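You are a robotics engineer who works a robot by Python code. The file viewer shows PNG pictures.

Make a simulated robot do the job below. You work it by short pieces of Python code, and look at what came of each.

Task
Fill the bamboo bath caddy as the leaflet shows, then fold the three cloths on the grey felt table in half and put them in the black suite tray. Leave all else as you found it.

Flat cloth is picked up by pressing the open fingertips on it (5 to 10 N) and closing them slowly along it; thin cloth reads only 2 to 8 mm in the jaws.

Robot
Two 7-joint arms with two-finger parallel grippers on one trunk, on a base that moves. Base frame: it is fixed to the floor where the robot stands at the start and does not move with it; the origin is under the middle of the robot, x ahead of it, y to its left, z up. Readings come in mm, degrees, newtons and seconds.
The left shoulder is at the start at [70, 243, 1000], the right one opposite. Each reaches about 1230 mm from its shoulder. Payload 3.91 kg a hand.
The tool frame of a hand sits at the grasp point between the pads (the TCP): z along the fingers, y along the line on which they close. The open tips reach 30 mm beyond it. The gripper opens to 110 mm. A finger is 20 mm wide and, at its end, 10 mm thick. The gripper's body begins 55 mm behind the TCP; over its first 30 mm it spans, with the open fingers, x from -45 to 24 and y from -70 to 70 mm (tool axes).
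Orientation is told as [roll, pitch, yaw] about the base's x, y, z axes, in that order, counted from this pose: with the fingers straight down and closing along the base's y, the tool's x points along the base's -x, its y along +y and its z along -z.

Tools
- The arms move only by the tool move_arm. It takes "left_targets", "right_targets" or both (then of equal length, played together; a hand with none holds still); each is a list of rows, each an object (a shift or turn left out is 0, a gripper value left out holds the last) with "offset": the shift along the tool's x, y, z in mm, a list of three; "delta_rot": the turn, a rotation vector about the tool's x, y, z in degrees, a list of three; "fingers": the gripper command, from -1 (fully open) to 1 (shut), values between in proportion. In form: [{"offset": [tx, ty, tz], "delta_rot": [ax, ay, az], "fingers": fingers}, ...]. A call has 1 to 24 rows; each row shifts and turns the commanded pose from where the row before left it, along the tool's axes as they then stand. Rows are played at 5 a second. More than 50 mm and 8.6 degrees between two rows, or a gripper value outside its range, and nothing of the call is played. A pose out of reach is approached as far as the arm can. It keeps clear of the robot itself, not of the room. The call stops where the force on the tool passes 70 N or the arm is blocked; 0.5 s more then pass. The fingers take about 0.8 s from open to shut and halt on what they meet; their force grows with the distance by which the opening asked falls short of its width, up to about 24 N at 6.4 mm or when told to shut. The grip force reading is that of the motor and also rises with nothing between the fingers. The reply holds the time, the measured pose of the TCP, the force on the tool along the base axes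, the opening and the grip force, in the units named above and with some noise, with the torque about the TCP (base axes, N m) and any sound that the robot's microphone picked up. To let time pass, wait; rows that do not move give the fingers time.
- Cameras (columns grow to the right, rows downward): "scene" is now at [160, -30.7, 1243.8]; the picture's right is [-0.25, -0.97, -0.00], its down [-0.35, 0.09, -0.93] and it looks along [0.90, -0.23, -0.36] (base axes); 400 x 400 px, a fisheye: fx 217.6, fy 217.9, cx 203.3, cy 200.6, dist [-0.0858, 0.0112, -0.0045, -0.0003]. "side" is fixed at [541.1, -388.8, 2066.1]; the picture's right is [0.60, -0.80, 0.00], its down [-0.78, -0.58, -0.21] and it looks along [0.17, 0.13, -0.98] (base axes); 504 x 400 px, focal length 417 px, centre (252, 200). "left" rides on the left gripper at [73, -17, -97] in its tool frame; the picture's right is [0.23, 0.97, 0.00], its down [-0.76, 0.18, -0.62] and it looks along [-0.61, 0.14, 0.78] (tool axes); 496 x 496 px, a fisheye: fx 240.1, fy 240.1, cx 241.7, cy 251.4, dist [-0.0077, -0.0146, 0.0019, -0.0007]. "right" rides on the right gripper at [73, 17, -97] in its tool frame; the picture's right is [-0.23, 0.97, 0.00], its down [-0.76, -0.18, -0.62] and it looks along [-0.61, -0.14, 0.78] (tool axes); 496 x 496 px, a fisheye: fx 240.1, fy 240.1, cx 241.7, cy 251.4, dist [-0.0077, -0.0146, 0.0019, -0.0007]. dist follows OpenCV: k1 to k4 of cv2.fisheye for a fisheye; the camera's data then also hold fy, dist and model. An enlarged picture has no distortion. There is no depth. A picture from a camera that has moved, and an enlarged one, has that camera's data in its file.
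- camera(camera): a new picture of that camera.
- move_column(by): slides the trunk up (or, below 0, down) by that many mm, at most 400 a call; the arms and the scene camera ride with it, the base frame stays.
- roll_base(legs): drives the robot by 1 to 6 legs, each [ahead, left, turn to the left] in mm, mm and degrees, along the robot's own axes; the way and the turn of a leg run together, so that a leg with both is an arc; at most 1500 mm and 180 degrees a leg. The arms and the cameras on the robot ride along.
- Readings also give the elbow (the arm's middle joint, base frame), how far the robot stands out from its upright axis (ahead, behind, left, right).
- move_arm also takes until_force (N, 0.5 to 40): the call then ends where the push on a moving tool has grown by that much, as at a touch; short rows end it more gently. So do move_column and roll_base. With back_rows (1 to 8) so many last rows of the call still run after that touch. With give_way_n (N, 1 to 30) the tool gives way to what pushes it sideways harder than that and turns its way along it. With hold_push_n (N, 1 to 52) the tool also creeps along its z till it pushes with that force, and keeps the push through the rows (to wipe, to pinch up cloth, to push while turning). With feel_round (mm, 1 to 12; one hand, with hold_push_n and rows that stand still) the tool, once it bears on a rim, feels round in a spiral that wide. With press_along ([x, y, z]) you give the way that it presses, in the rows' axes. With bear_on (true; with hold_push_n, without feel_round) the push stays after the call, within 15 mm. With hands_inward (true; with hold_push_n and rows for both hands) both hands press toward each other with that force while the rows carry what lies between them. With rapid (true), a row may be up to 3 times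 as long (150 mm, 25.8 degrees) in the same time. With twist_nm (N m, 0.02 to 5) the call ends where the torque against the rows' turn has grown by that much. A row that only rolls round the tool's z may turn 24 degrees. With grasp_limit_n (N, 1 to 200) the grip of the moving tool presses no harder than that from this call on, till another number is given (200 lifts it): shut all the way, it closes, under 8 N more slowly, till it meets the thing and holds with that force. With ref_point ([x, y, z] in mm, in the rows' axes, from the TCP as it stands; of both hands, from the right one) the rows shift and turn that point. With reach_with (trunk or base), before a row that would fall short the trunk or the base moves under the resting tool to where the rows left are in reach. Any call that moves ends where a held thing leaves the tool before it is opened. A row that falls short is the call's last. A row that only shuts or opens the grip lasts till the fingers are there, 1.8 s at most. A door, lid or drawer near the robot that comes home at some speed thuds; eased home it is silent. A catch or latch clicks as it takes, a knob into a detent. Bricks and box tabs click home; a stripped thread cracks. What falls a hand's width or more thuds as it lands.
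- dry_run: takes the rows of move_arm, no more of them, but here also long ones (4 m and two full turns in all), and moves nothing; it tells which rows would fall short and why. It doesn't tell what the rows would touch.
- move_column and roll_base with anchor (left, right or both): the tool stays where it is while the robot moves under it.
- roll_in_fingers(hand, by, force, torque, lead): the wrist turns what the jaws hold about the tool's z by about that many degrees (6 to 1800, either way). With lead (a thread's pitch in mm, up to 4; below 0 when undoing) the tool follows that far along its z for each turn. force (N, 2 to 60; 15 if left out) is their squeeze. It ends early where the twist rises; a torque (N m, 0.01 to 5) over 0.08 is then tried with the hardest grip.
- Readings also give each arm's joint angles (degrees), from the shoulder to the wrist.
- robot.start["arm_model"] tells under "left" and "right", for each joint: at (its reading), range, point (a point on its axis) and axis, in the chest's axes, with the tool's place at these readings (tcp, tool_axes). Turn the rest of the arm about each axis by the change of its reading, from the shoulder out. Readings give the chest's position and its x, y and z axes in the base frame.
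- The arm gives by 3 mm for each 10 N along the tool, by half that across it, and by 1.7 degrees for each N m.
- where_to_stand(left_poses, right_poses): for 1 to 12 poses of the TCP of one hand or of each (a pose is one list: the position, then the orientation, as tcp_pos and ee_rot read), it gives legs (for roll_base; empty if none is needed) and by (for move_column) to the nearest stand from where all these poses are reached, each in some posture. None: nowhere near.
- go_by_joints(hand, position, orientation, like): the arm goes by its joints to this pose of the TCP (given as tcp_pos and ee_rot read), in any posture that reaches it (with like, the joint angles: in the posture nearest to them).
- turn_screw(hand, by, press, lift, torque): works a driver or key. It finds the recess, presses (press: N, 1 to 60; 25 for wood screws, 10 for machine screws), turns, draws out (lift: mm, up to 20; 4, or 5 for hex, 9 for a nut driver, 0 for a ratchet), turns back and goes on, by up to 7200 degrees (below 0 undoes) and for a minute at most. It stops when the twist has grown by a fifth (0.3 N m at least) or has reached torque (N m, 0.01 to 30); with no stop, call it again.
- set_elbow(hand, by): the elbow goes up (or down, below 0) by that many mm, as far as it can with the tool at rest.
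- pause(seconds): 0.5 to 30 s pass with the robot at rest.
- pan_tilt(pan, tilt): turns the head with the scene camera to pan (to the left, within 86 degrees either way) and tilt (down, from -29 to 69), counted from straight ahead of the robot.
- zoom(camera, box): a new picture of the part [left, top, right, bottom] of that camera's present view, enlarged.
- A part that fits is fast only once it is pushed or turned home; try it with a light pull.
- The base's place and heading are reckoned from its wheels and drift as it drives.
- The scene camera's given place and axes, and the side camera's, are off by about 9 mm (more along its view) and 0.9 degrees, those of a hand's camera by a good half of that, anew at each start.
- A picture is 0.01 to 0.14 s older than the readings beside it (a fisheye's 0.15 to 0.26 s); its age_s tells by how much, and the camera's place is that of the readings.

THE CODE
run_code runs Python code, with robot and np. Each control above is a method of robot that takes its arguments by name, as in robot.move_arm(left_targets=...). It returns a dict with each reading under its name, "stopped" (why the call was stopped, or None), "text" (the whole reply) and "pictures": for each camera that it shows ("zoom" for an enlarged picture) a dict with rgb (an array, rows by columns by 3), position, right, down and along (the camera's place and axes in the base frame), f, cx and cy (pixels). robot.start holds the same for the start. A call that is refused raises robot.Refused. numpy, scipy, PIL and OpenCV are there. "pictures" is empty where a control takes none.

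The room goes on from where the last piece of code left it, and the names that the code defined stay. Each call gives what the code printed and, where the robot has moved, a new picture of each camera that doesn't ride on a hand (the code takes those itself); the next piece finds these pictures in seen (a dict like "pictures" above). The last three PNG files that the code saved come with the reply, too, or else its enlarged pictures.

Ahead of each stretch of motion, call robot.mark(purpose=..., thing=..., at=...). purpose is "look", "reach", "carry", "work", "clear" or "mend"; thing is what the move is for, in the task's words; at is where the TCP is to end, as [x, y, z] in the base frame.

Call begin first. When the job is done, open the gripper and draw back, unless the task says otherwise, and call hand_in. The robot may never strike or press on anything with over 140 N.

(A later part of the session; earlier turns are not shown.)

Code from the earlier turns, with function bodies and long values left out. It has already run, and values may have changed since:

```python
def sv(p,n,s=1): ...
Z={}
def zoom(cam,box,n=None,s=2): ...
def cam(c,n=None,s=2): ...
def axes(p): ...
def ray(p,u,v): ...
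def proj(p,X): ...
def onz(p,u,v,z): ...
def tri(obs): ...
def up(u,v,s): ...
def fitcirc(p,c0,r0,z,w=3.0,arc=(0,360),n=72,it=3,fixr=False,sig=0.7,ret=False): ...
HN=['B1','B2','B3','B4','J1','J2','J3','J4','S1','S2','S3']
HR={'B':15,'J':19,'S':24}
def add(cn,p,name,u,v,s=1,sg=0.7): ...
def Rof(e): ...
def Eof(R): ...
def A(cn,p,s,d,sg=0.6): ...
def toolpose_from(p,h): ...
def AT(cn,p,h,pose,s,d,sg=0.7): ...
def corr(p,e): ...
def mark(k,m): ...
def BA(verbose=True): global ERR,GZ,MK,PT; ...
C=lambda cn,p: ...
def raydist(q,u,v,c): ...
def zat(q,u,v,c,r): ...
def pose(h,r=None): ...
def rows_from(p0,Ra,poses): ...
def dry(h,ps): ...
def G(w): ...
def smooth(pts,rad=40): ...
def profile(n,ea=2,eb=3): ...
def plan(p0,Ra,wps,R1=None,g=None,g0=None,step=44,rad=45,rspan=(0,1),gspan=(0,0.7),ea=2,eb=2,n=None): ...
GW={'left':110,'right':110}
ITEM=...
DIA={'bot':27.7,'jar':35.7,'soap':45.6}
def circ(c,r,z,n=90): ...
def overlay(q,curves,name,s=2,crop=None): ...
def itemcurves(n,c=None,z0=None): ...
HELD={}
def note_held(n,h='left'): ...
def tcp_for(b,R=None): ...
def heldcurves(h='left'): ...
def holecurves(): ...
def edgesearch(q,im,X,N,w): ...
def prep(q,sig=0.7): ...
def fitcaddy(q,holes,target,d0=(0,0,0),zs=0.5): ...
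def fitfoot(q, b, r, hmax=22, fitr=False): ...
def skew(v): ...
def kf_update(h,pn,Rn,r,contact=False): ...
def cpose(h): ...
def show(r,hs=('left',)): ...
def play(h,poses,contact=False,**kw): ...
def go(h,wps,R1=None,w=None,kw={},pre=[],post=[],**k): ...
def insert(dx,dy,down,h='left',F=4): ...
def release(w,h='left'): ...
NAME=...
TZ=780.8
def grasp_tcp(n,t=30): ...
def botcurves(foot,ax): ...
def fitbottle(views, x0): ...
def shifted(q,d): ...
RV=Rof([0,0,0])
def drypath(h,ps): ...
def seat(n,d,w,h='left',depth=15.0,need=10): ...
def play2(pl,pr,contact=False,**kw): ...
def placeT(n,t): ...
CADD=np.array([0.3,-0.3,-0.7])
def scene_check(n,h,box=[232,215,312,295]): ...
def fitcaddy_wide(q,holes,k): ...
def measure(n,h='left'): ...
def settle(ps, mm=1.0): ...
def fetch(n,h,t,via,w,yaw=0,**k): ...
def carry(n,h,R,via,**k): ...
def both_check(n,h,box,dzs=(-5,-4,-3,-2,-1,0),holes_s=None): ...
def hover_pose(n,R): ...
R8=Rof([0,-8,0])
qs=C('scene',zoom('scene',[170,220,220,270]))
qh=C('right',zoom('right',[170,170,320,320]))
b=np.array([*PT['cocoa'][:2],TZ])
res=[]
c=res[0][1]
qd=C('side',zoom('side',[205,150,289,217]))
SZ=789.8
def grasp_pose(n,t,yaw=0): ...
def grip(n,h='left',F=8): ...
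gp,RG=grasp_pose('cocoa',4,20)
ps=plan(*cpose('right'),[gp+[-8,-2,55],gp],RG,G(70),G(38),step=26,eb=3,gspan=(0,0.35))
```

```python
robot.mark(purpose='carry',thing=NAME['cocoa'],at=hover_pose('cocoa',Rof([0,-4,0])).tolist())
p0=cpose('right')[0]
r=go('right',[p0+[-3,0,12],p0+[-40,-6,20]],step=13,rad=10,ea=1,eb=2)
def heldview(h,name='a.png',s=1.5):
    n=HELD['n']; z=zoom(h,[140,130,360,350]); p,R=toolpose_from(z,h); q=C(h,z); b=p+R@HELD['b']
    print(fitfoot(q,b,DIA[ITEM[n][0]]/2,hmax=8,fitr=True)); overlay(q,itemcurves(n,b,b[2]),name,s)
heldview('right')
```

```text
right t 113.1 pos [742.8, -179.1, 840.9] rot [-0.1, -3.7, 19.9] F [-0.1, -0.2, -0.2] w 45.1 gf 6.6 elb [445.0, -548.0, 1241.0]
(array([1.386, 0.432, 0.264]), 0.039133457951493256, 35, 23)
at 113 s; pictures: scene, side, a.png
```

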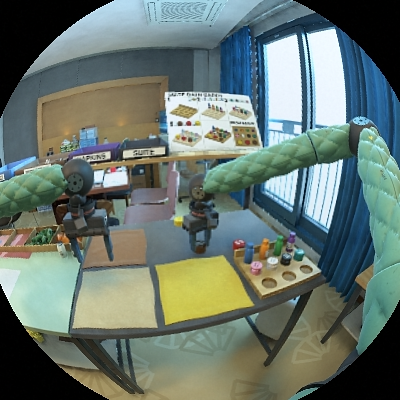

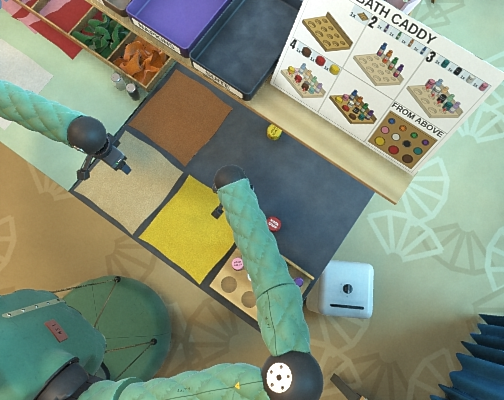

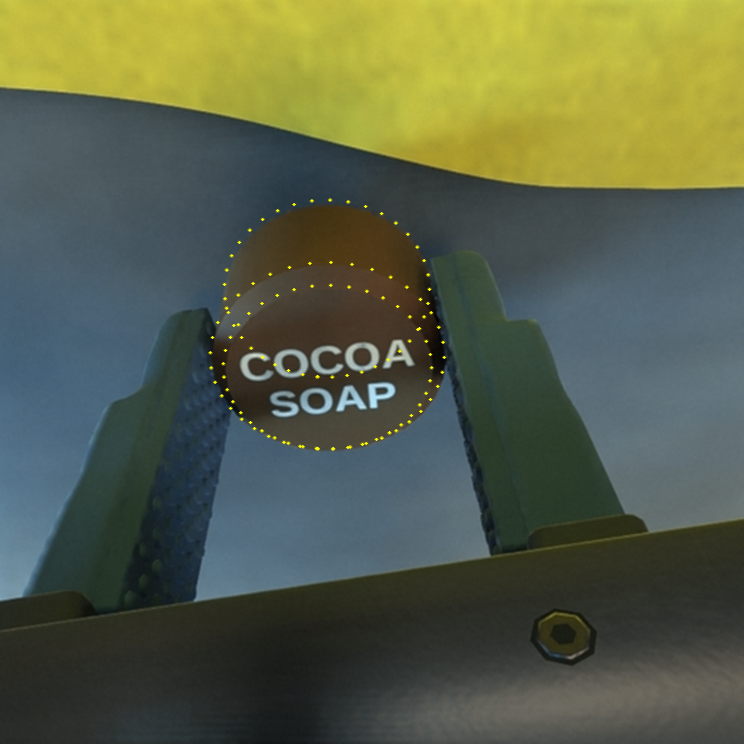

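```python
def carry(n,h,R,via,box=None,**k):
    hv=hover_pose(n,R); p0,Ra=cpose(h); ps=settle(plan(p0,Ra,via(p0,hv)+[hv],R,**{**dict(step=40,rad=45,rspan=(0.1,0.8)),**k}))
    txt=drypath(h,ps); print(txt); assert txt.startswith('every')
    robot.mark(purpose='carry',thing=NAME[n],at=(hv-[0,0,16]).tolist())
    r=play(h,ps); print(r[h+'_joint angles']); assert not r['stopped']; return measure(n,h)
R4=Rof([0,-4,0])
d=carry('cocoa','right',R4,lambda p0,hv:[[515,-215,875],[hv[0]-2,hv[1],875]],rad=70,step=38)
qh,qs=both_check('cocoa','right',[245,235,320,310],dzs=(-2,-1,0,1,2)); sv(qs,'c.png',2)
```

```text
every row is in reach
right t 117.5 pos [519.2, -475.7, 847.3] rot [0.2, -3.9, 0.0] F [0.2, -0.3, 0.0] w 45.1 gf 7.1 elb [107.0, -783.0, 1001.0]
[-18.4, 90.1, 24.5, 132.3, 91.3, -91.2, 42.4]
foot [ 520.795 -475.759  806.367] (array([ 1.918, -0.01 ,  0.426]), 0.03412204596008017, 31, 24)
caddy (array([-0.467,  0.91 , -0.823]), 0.08301883330208071, 104)
hole - foot [-2.413  0.735 -5.267]
(array([-0.453,  0.915, -0.833]), 0.08017970956117182, 104) (array([-0.051, -0.107, -0.066]), 0.06603091064056343, 104)
foot z 805.2 hole-foot hand [-3.599  1.049] 50 0.04  scene [-3.945  3.39 ] 59 0.1
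foot z 806.2 hole-foot hand [-2.95   0.898] 53 0.03  scene [-3.068  2.33 ] 59 0.12
foot z 807.2 hole-foot hand [-2.378  0.748] 54 0.03  scene [-2.17   1.274] 59 0.11
foot z 808.2 hole-foot hand [-1.721  0.601] 63 0.04  scene [-1.305  0.236] 60 0.11
Traceback (most recent call last):
  File "code48", line 9, in <module>
    qh,qs=both_check('cocoa','right',[245,235,320,310],dzs=(-2,-1,0,1,2)); sv(qs,'c.png',2)
          ~~~~~~~~~~^^^^^^^^^^^^^^^^^^^^^^^^^^^^^^^^^^^^^^^^^^^^^^^^^^^^^
  File "code42", line 12, in both_check
    b0=b+[dx,0,dz]; a=fitfoot(qq,b0,r_,hmax=hm)
                      ~~~~~~~^^^^^^^^^^^^^^^^^^
  File "code19", line 47, in fitfoot
    s=least_squares(f,d,loss='cauchy',f_scale=0.25); d=s.x
  File "code19", line 45, in f
    n2=np.stack([-U2[:,1],U2[:,0]],-1); n2/=np.linalg.norm(n2,axis=1)[:,None]
                  ~~^^^^^
IndexError: too many indices for array: array is 1-dimensional, but 2 were indexed
at 118 s; pictures: scene, side, a.png
```

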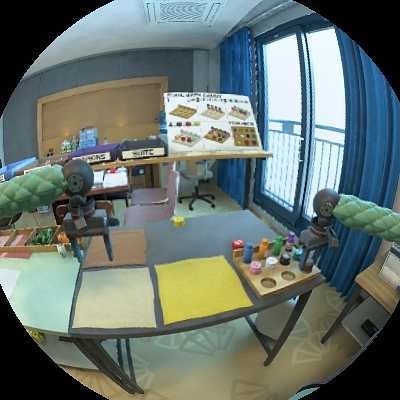

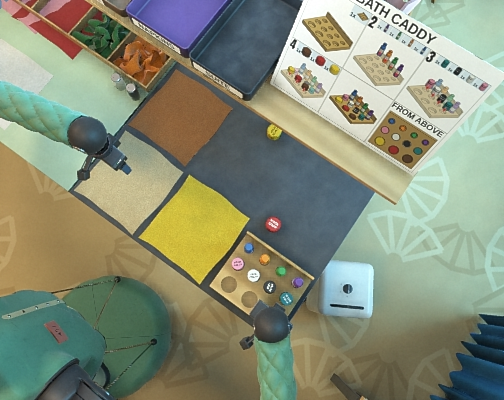

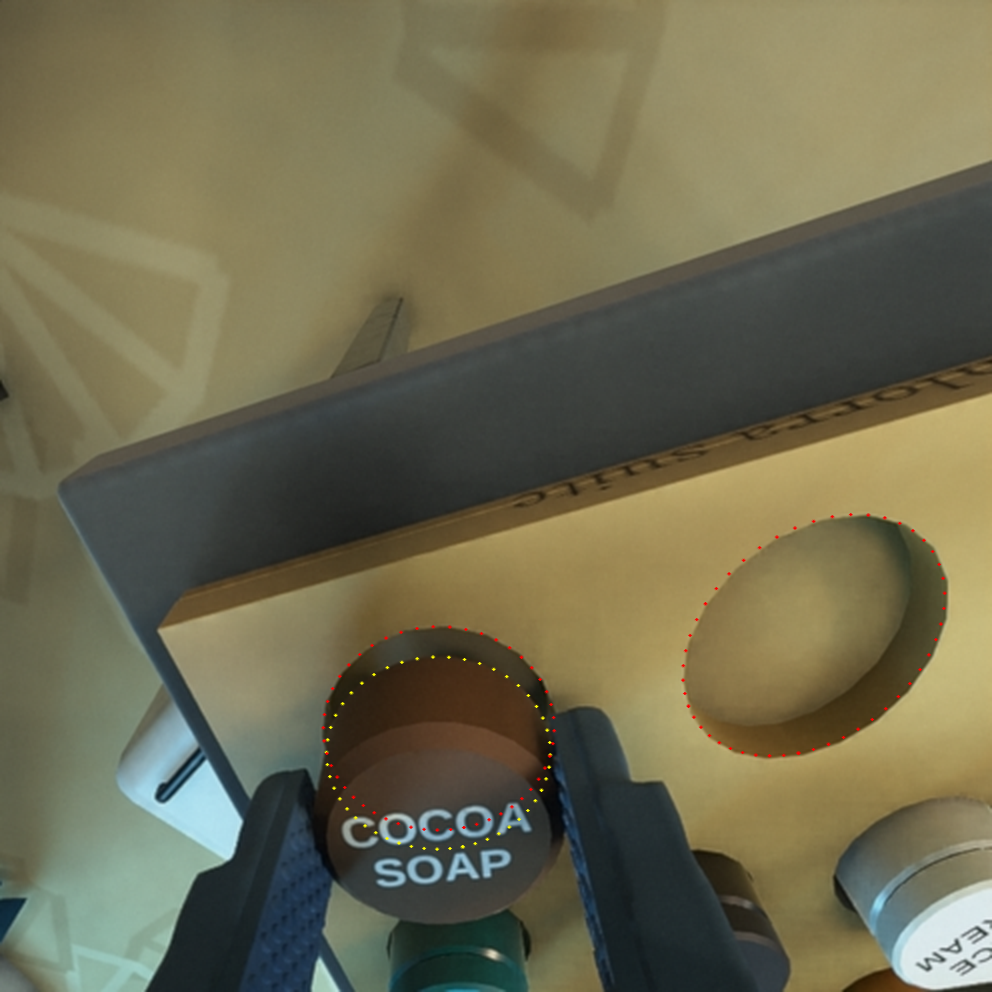

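```python
def seat_soap(n,dx,dy,h):
    p,R=pose(h); low=min((p+R@np.array([sx,0,30.]))[2] for sx in (-10,10)); down=low-GZ['hole']-0.8
    z0=p[2]; r=insert(dx,dy,down,h,F=3); assert z0-pose(h)[0][2]>down-2.0,'not down'
    release(56,h)
seat_soap('cocoa',-1.85,0.65,'right')
zoom('scene',[250,235,325,310],'c.png',2)
RG=fetch('rose','right',4,lambda p0,gp:[p0+[-5,0,100],gp+[-12,-5,112]],68,rad=55)
```

```text
right t 118.7 pos [517.8, -475.6, 833.6] rot [0.2, -3.9, 0.0] F [0.0, -0.6, -0.1] w 45.1 gf 6.6 elb [106.0, -783.0, 995.0]
went down 13.699999999999932 of 13.966641901637285
right t 119.4 pos [517.6, -474.9, 833.8] rot [0.2, -4.1, 0.0] F [0.0, -0.6, 0.4] w 56.0 gf 0.1 elb [105.0, -783.0, 994.0]
every row is in reach
right t 122.6 pos [741.6, -324.3, 820.6] rot [0.1, -3.9, -0.1] F [-0.1, -0.4, 0.5] w 68.2 gf 0.1 elb [377.9, -622.0, 1230.0]
[-48.4, 133.0, 36.7, 110.5, 107.1, -60.3, 47.4]
right t 124.8 pos [741.8, -324.5, 821.3] rot [0.3, -3.9, -0.1] F [0.0, 0.0, 1.9] w 45.4 gf 6.4 elb [378.0, -623.0, 1229.0]
in tool [ 1.281 -0.171 39.951]
after grip (array([0.079, 0.1  , 0.191]), 0.04465200319929963, 36, 28)
at 125 s; pictures: scene, side, c.png, b.png
```

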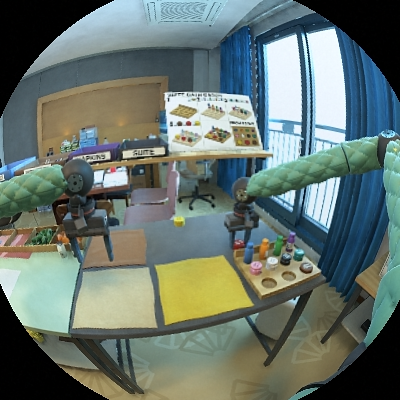

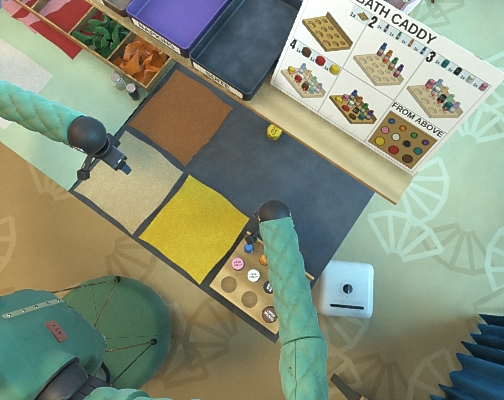

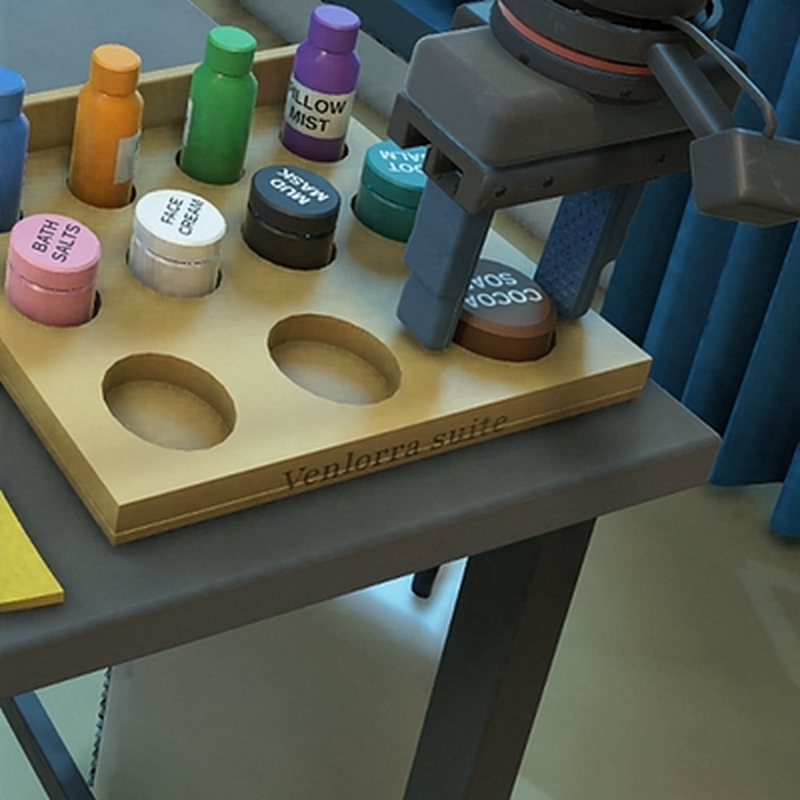

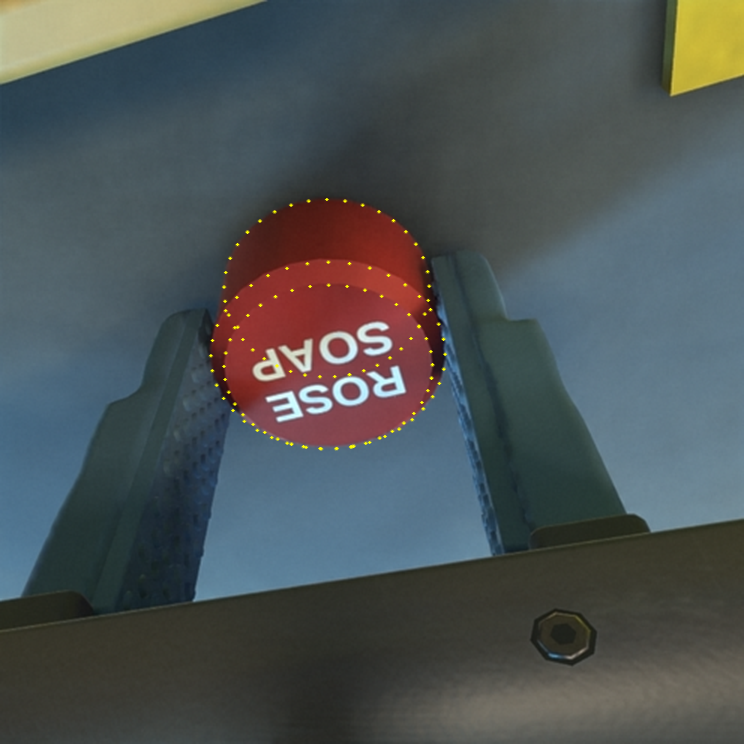

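```python
robot.mark(purpose='carry',thing=NAME['rose'],at=hover_pose('rose',R4).tolist())
p0=cpose('right')[0]
r=go('right',[p0+[0,2,9],p0+[0,40,12]],step=14,rad=8,ea=1,eb=2)
heldview('right')
```

```text
right t 126.1 pos [741.8, -283.6, 833.3] rot [0.3, -3.9, -0.2] F [-0.1, -0.2, 0.0] w 45.4 gf 7.1 elb [395.0, -601.0, 1241.0]
(array([0.   , 0.098, 0.1  ]), 0.03831344411642945, 36, 28)
at 126 s; pictures: scene, side, a.png
```

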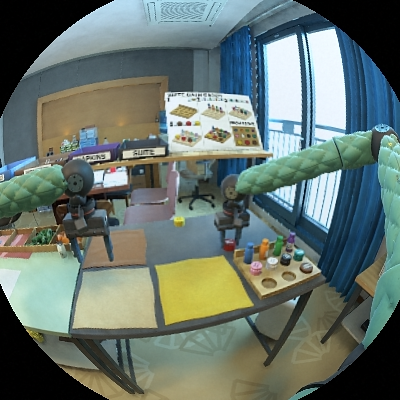

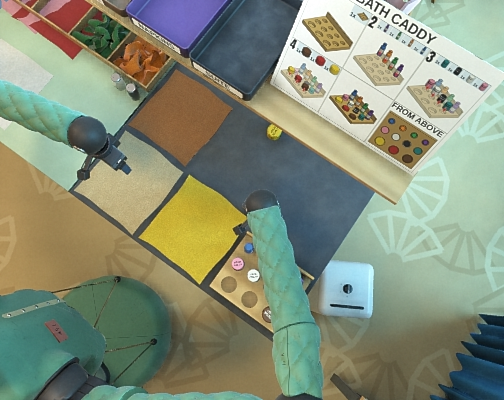

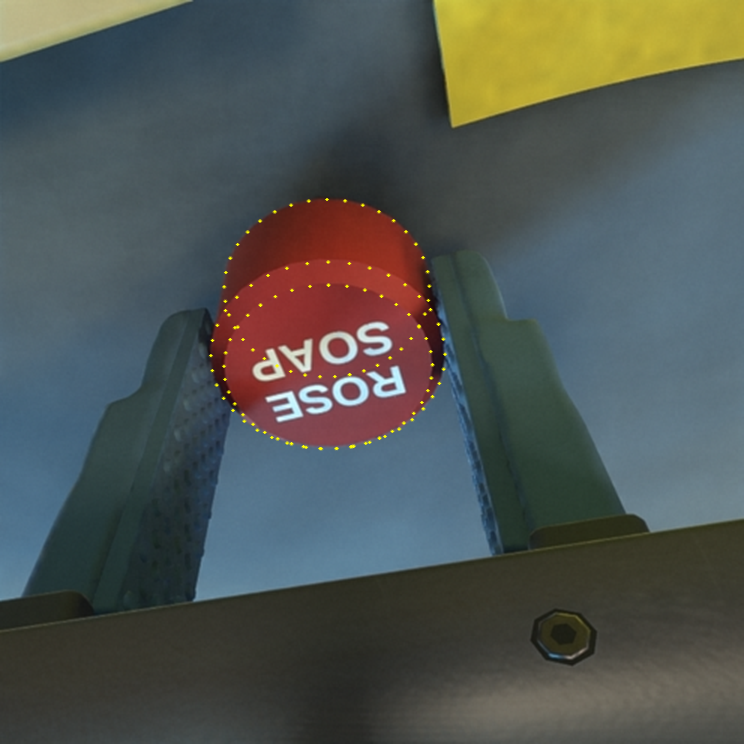

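```python
d=carry('rose','right',R4,lambda p0,hv:[[725,-222,868],[513,-222,875],[hv[0]-2,hv[1],873]],rad=60,step=38)
qh,qs=both_check('rose','right',[240,235,315,310],dzs=(-1,0,1)); sv(qs,'c.png',2)
```

```text
every row is in reach
right t 129.6 pos [517.0, -401.8, 849.1] rot [-0.1, -4.0, 0.0] F [-0.2, -0.3, 0.2] w 45.4 gf 6.3 elb [160.0, -759.0, 1131.0]
[-21.2, 105.7, 21.4, 136.4, 96.2, -76.5, 51.9]
foot [ 518.458 -401.957  808.001] (array([0.616, 0.013, 0.312]), 0.07035260524165565, 34, 15)
caddy (array([-0.145, -0.906, -1.   ]), 0.06705065298631041, 104)
hole - foot [-0.596  0.142 -7.078]
(array([-0.162, -0.918, -0.97 ]), 0.10917090297388654, 104) (array([-0.779, -0.401,  0.243]), 0.07141643648983376, 104)
Traceback (most recent call last):
  File "code51", line 3, in <module>
    qh,qs=both_check('rose','right',[240,235,315,310],dzs=(-1,0,1)); sv(qs,'c.png',2)
          ~~~~~~~~~~^^^^^^^^^^^^^^^^^^^^^^^^^^^^^^^^^^^^^^^^^^^^^^^
  File "code42", line 12, in both_check
    b0=b+[dx,0,dz]; a=fitfoot(qq,b0,r_,hmax=hm)
                      ~~~~~~~^^^^^^^^^^^^^^^^^^
  File "code19", line 47, in fitfoot
    s=least_squares(f,d,loss='cauchy',f_scale=0.25); d=s.x
  File "code19", line 45, in f
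    n2=np.stack([-U2[:,1],U2[:,0]],-1); n2/=np.linalg.norm(n2,axis=1)[:,None]
                  ~~^^^^^
IndexError: too many indices for array: array is 1-dimensional, but 2 were indexed
at 130 s; pictures: scene, side, a.png
```

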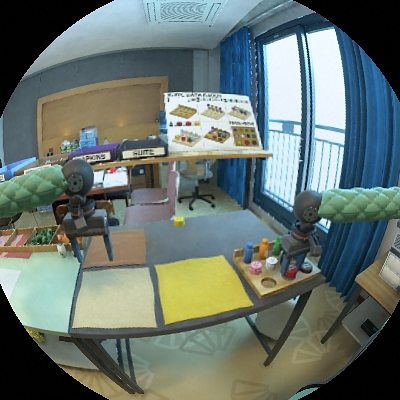

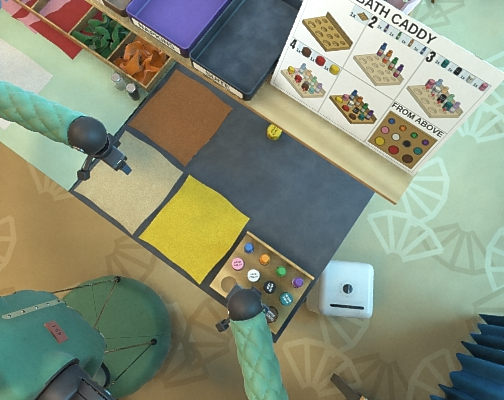

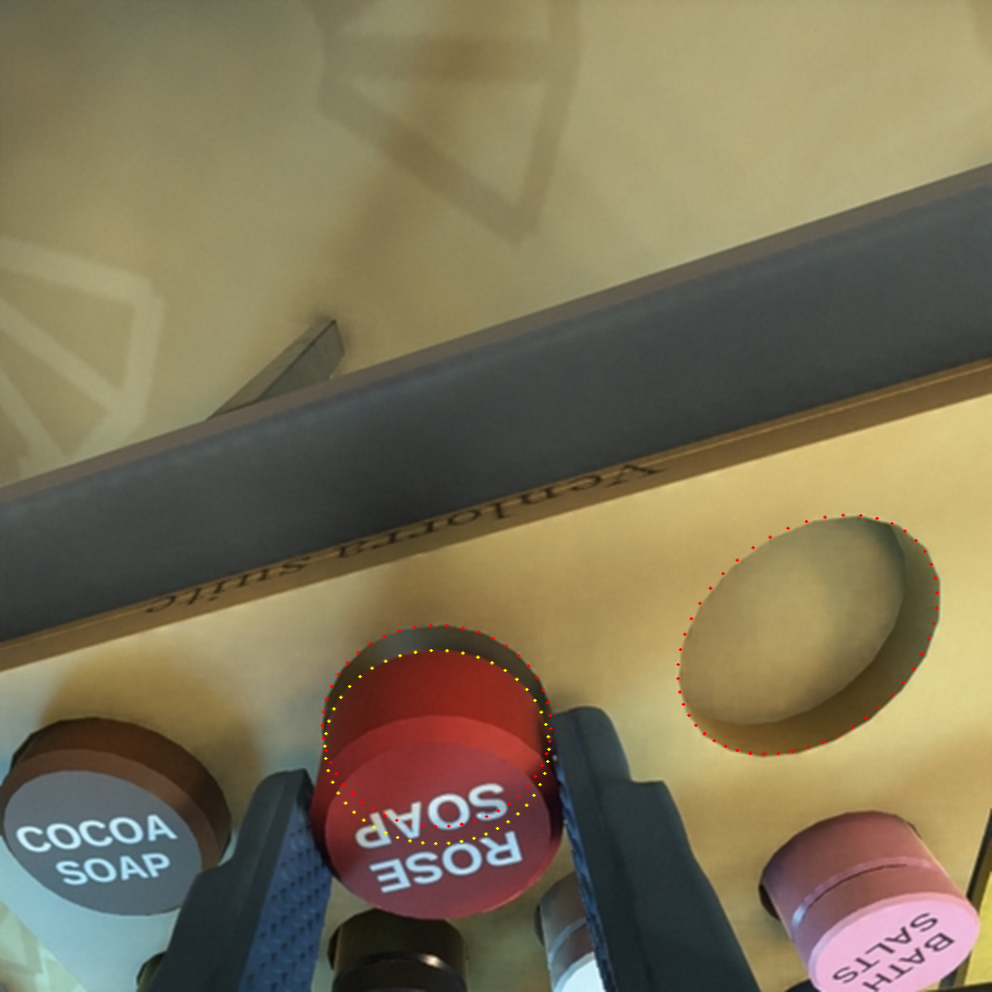

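```python
seat_soap('rose',-0.3,0.1,'right')
for h,yaw in [('right',45),('right',60),('right',35),('left',0),('left',-20)]:
    gp,RG=grasp_pose('lemon',28,yaw); p0,Ra=cpose(h); dvec=np.array([np.cos(np.radians(yaw)),np.sin(np.radians(yaw)),0])
    wps=([p0+[-5,0,100],[720,-300,925]] if h=='right' else [])+[gp-60*dvec+[0,0,42],gp]
    ps=plan(p0,Ra,wps,RG,step=44,eb=3,rspan=(0.15,0.8)); print(h,yaw,len(ps),drypath(h,ps), (gp-190*RG[:,2]).round())
```

```text
right t 130.8 pos [517.4, -400.9, 833.1] rot [-0.1, -4.0, 0.0] F [0.0, -0.2, -0.1] w 45.4 gf 6.2 elb [165.0, -759.0, 1131.0]
went down 16.0 of 15.752700162397172
right t 131.4 pos [517.6, -401.1, 833.5] rot [-0.1, -3.9, 0.0] F [0.2, -0.3, 0.4] w 56.3 gf 0.1 elb [165.0, -759.0, 1131.0]
right 45 18 right hand would fall short: row 16, 17, 18 (row 16: joint 1, 2 at its end (1 is at the shoulder); short by 12.0 mm and 0.0 degrees; another posture of the arm reaches the last pose; with reach_with the robot looks for a place from which the rows are in reach) [ 920. -216.  989.]
right 60 18 right hand would fall short: row 16, 17, 18 (row 16: joint 1, 2 at its end (1 is at the shoulder); short by 22.0 mm and 0.0 degrees; another posture of the arm reaches the last pose; with reach_with the robot looks for a place from which the rows are in reach) [ 940. -232.  989.]
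right 35 18 right hand would fall short: row 16, 17, 18 (row 16: joint 1, 2 at its end (1 is at the shoulder); short by 11.0 mm and 0.0 degrees; another posture of the arm reaches the last pose; with reach_with the robot looks for a place from which the rows are in reach) [ 909. -203.  989.]
left 0 15 every row is in reach [ 892. -147.  989.]
left -20 15 every row is in reach [ 897. -114.  989.]
at 131 s; pictures: scene, side
```

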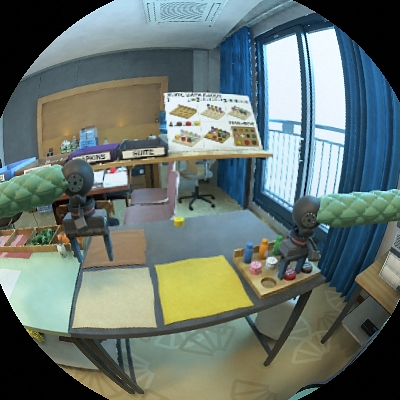

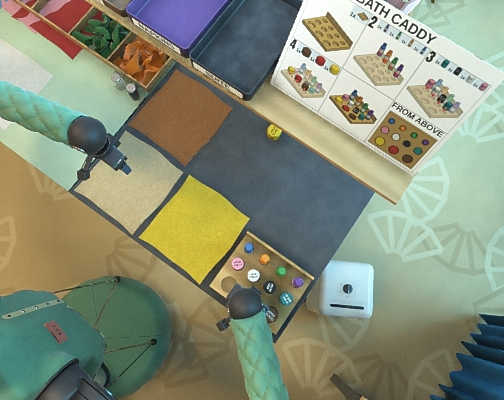

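```python
gp,RG=grasp_pose('lemon',26,0); p0,Ra=cpose('left')
pl=plan(p0,Ra,[[860,-135,880],gp+[-30,0,35],gp],RG,G(70),G(GW['left']),step=42,eb=3,rspan=(0.0,0.7),rad=60)
q0,Rb=cpose('right'); pr=plan(q0,Rb,[q0+[-3,0,70],[510,-570,945]],RV,G(70),G(56),gspan=(0.4,0.9),n=len(pl))
txt=robot.dry_run(left_targets=rows_from(*cpose('left'),pl),right_targets=rows_from(*cpose('right'),pr))['text']; print(txt); assert txt.startswith('every')
print(min(np.hypot(max(0,905-(p_-190*R_[:,2])[0]),1082-(p_-190*R_[:,2])[2]) for p_,R_,_ in pl))
robot.mark(purpose='reach',thing=NAME['lemon'],at=gp.tolist())
r=play2(pl,pr); GW.update(left=70,right=70)
assert np.linalg.norm(pose('left')[0]-gp)<3.5
grip('lemon','left')
zoom('scene',[228,215,328,315],'c.png',2);
```

```text
every row is in reach
73.45236301763283
left t 135.0 pos [982.0, -146.9, 820.5] rot [0.1, -26.2, -0.1] F [-0.3, -0.2, -0.4] w 72.0 gf 0.1 elb [609.0, 270.0, 1043.0]
right t 135.0 pos [510.4, -570.0, 945.3] rot [-0.1, -0.1, 0.2] F [0.1, -0.3, 0.4] w 69.4 gf 0.0 elb [99.0, -780.0, 936.0]
left t 137.7 pos [982.0, -147.0, 820.7] rot [0.2, -26.0, -0.2] F [-0.4, -0.2, -0.5] w 45.4 gf 7.0 elb [609.0, 270.0, 1042.0]
in tool [10.803 -0.077 39.205]
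after grip (array([ 1.839, -0.018,  0.512]), 0.01102049557834306, 36, 26)
at 138 s; pictures: scene, side, b.png, c.png
```

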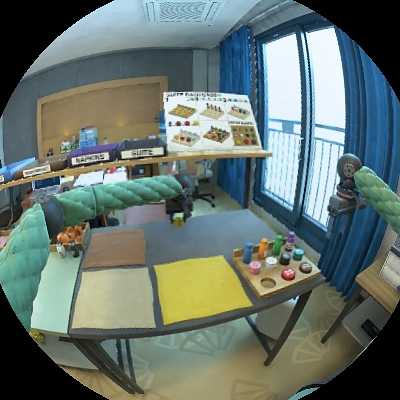

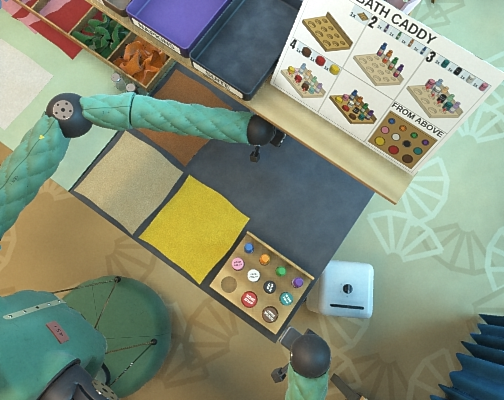

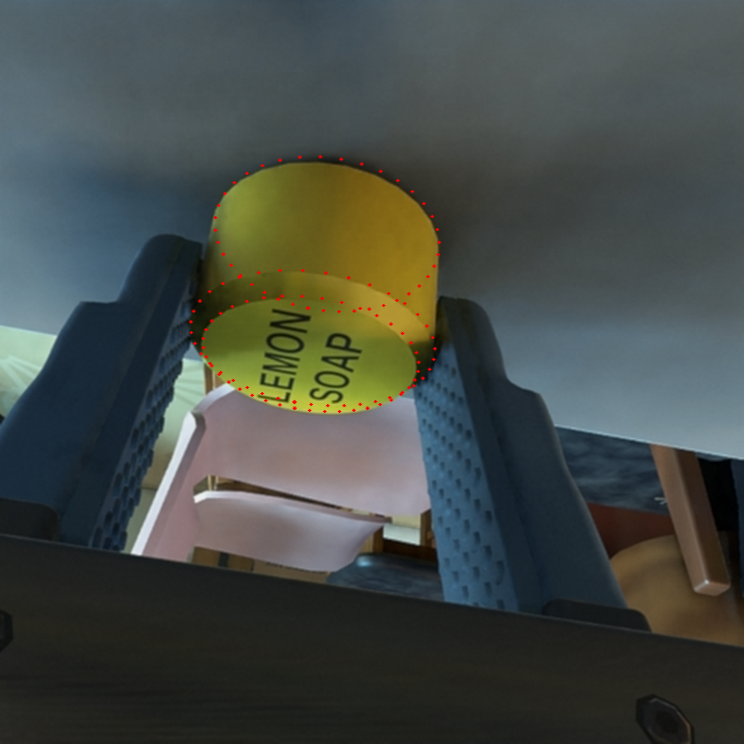

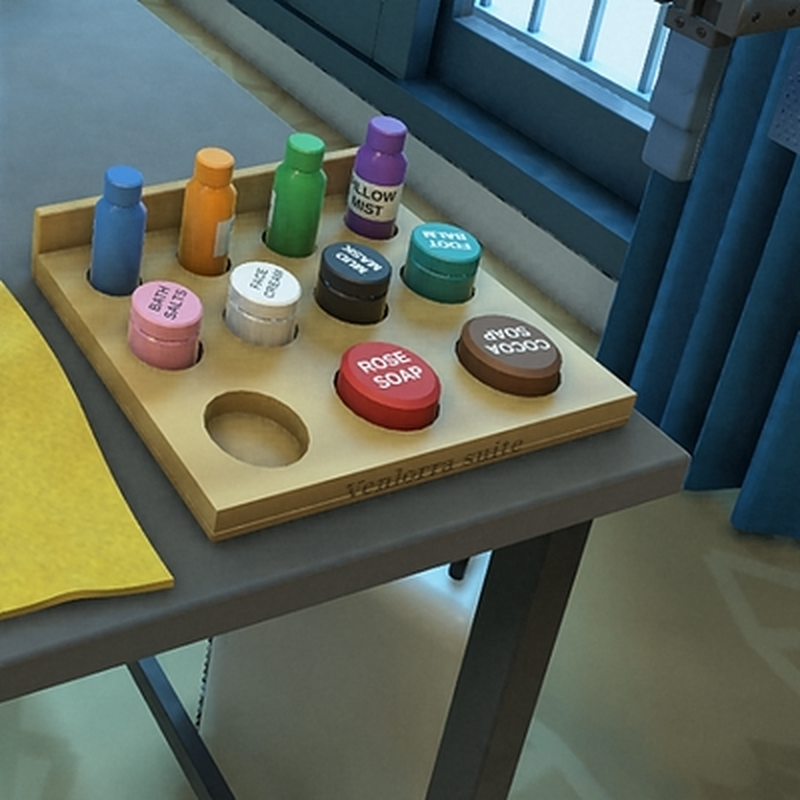

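```python
HELD['b']=HELD['b']+cpose('left')[1].T@np.array([1.0,0,0])
d=carry('lemon','left',RG,lambda p0,hv:[p0+[-14,0,22],[515,-205,872],[hv[0]-2,hv[1],870]],rad=60,step=40)
scene_check('lemon','left',[225,245,290,310])
```

```text
every row is in reach
left t 141.7 pos [508.4, -326.5, 848.6] rot [0.2, -26.0, -0.1] F [-0.1, 0.1, -0.9] w 45.4 gf 6.8 elb [590.0, 141.0, 1112.0]
[103.0, -6.9, -95.5, 109.4, 76.1, -90.7, 116.8]
foot [ 516.775 -326.479  807.673] (array([ 1.662, -0.038,  0.475]), 0.07016770414348628, 35, 23)
caddy (array([ 2.303, -0.671, -3.32 ]), 0.10178909041423978, 44)
hole - foot [ 0.339 -0.076 -9.07 ]
Traceback (most recent call last):
  File "code54", line 4, in <module>
    scene_check('lemon','left',[225,245,290,310])
    ~~~~~~~~~~~^^^^^^^^^^^^^^^^^^^^^^^^^^^^^^^^^^
  File "code35", line 8, in scene_check
    ds=fitcaddy(qs,free,None); q2=shifted(qs,ds[0]); print('scene caddy',ds)
  File "code19", line 28, in fitcaddy
    s=least_squares(f,d,loss='cauchy',f_scale=0.25); d=s.x
  File "code19", line 26, in f
    P=q['position']+U*((GZ['hole']+x[2]-q['position'][2])/U[:,2])[:,None]
                                                          ~^^^^^
IndexError: too many indices for array: array is 1-dimensional, but 2 were indexed
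at 142 s; pictures: scene, side, a.png
```

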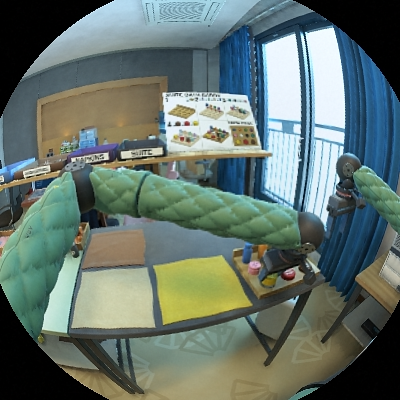

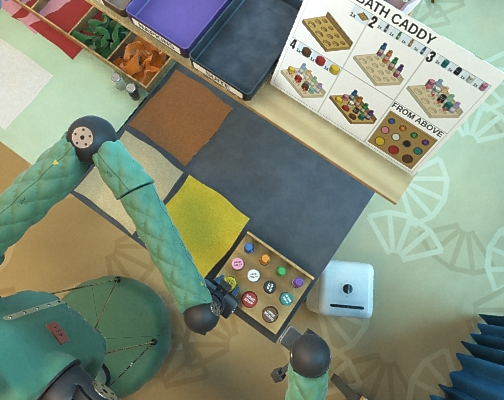

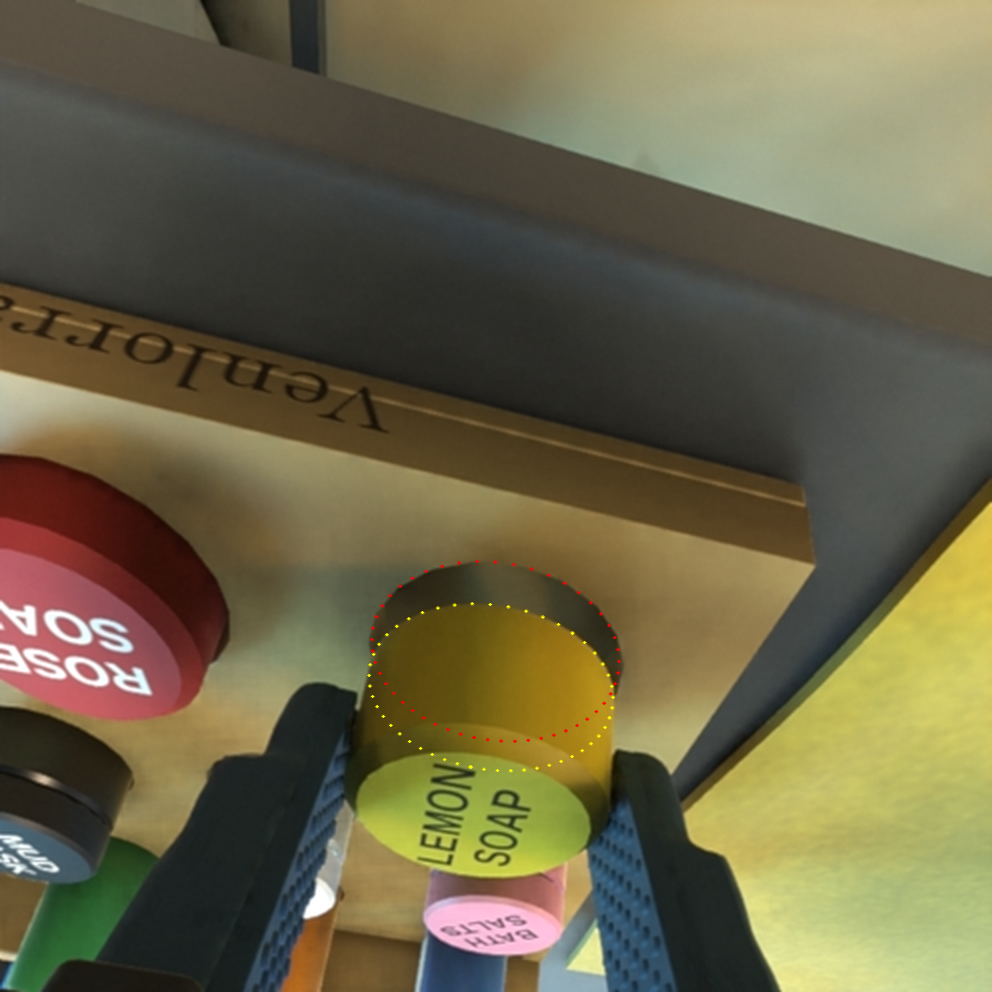

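```python
h='left'; z=zoom(h,[130,60,350,280]); qz=C(h,z)
for dz in (0,-1,-2,-3,-4):
    qq=shifted(qz,np.array([0,0,dz])); c=fitcaddy(qq,['S1'],'S1',(-1.4-1.15*dz,-0.5,0),zs=0.01)
    print(dz,'hole',c[0][:2],c[1],'corner',(onz(qq,*up(815,563,2),GZ['hole'])-PT['cadNL'])[:2],'edge',onz(qq,*up(0,370,2),GZ['hole'])[:2])
print(PT['cadNL'],PT['cadNR'])
qd=C('side',zoom('side',[195,245,279,312])); p,R=cpose(h); b=p+R@HELD['b']; print(b)
overlay(qd,itemcurves('lemon',b,b[2])[1:]+[(circ(PT[k],HR[k[0]]+.3,GZ['hole'],50),(0,255,255)) for k in HN]+[(PT['cadNL'],(255,0,0))],'c.png',2)
qs=C('scene',zoom('scene',[235,250,295,310])); overlay(qs,itemcurves('lemon',b,b[2])+[(circ(PT[k],HR[k[0]]+.3,GZ['hole'],50),(0,255,255)) for k in HN]+[(PT['cadNL'],(255,0,0))],'b.png',2)
```

```text
0 hole [-0.246 -0.749] 0.11332535773879115 corner [-0.041 -1.492] edge [ 481.212 -402.38 ]
-1 hole [ 0.562 -0.638] 0.07041801534338177 corner [ 0.665 -0.947] edge [ 481.952 -403.035]
-2 hole [ 1.349 -0.516] 0.06714219992054282 corner [ 1.372 -0.402] edge [ 482.691 -403.69 ]
-3 hole [ 2.156 -0.402] 0.08191132544238044 corner [2.078 0.143] edge [ 483.431 -404.346]
-4 hole [ 2.955 -0.294] 0.11772881833573123 corner [2.784 0.688] edge [ 484.17  -405.001]
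[ 477.959 -281.973  801.925] [ 484.969 -521.958  801.918]
[ 516.841 -326.318  808.875]
at 142 s; pictures: c.png, b.png
```

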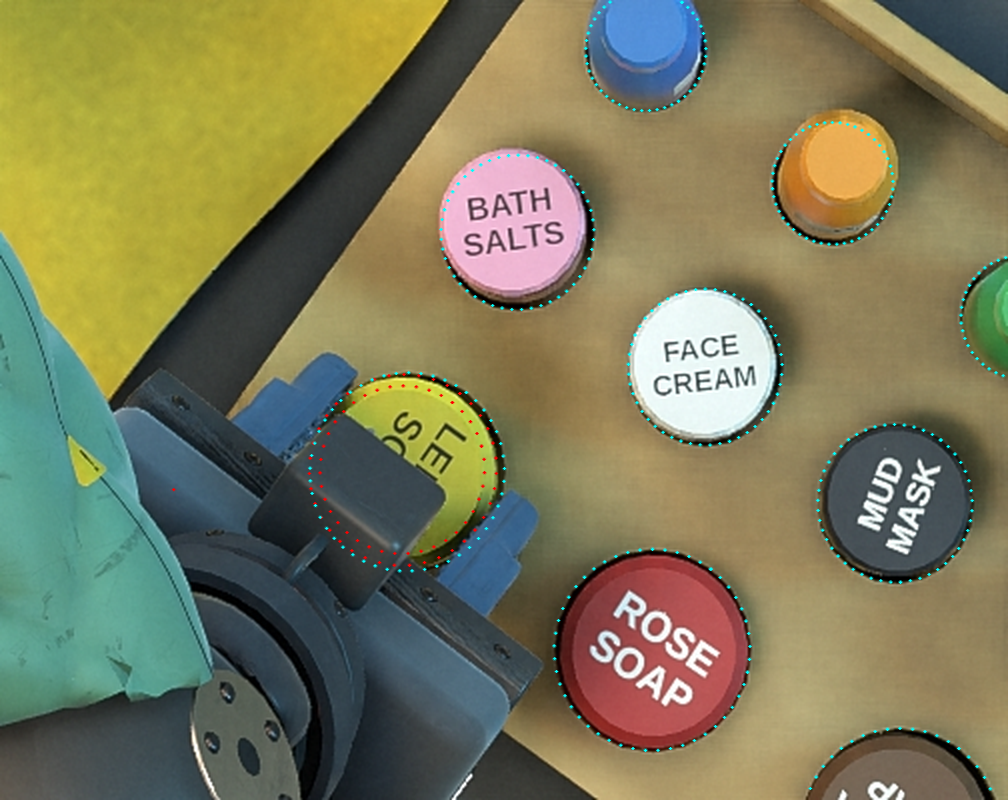

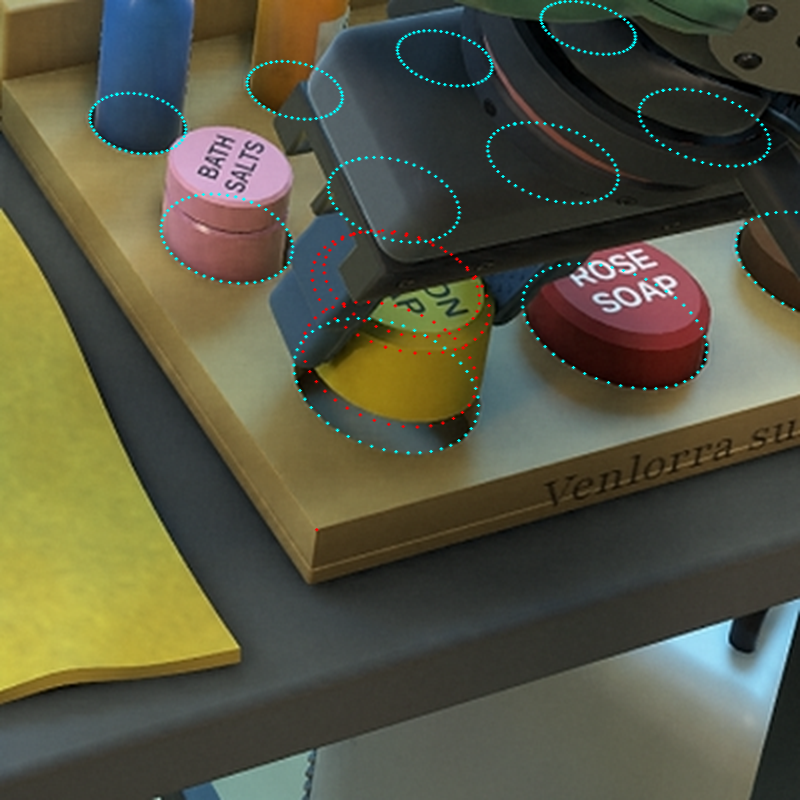

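```python
seat_soap('lemon',-0.4,0.2,'left')
Z['tr3']=zoom('side',[170,0,330,127],'a.png',2)
Z['cl3']=zoom('side',[60,55,270,222],'b.png',2)
Z['tr4']=zoom('scene',[105,120,175,180],'c.png',2.5)
```

```text
left t 142.9 pos [508.1, -326.0, 833.2] rot [0.2, -26.0, -0.1] F [-0.1, -0.1, -0.7] w 45.4 gf 7.0 elb [591.0, 140.0, 1103.0]
went down 15.399999999999977 of 14.529772242298076
left t 143.5 pos [508.1, -326.6, 833.7] rot [0.3, -26.0, -0.1] F [0.1, -0.2, -0.2] w 56.3 gf 0.0 elb [591.0, 139.0, 1103.0]
at 144 s; pictures: scene, side, a.png, b.png, c.png
```

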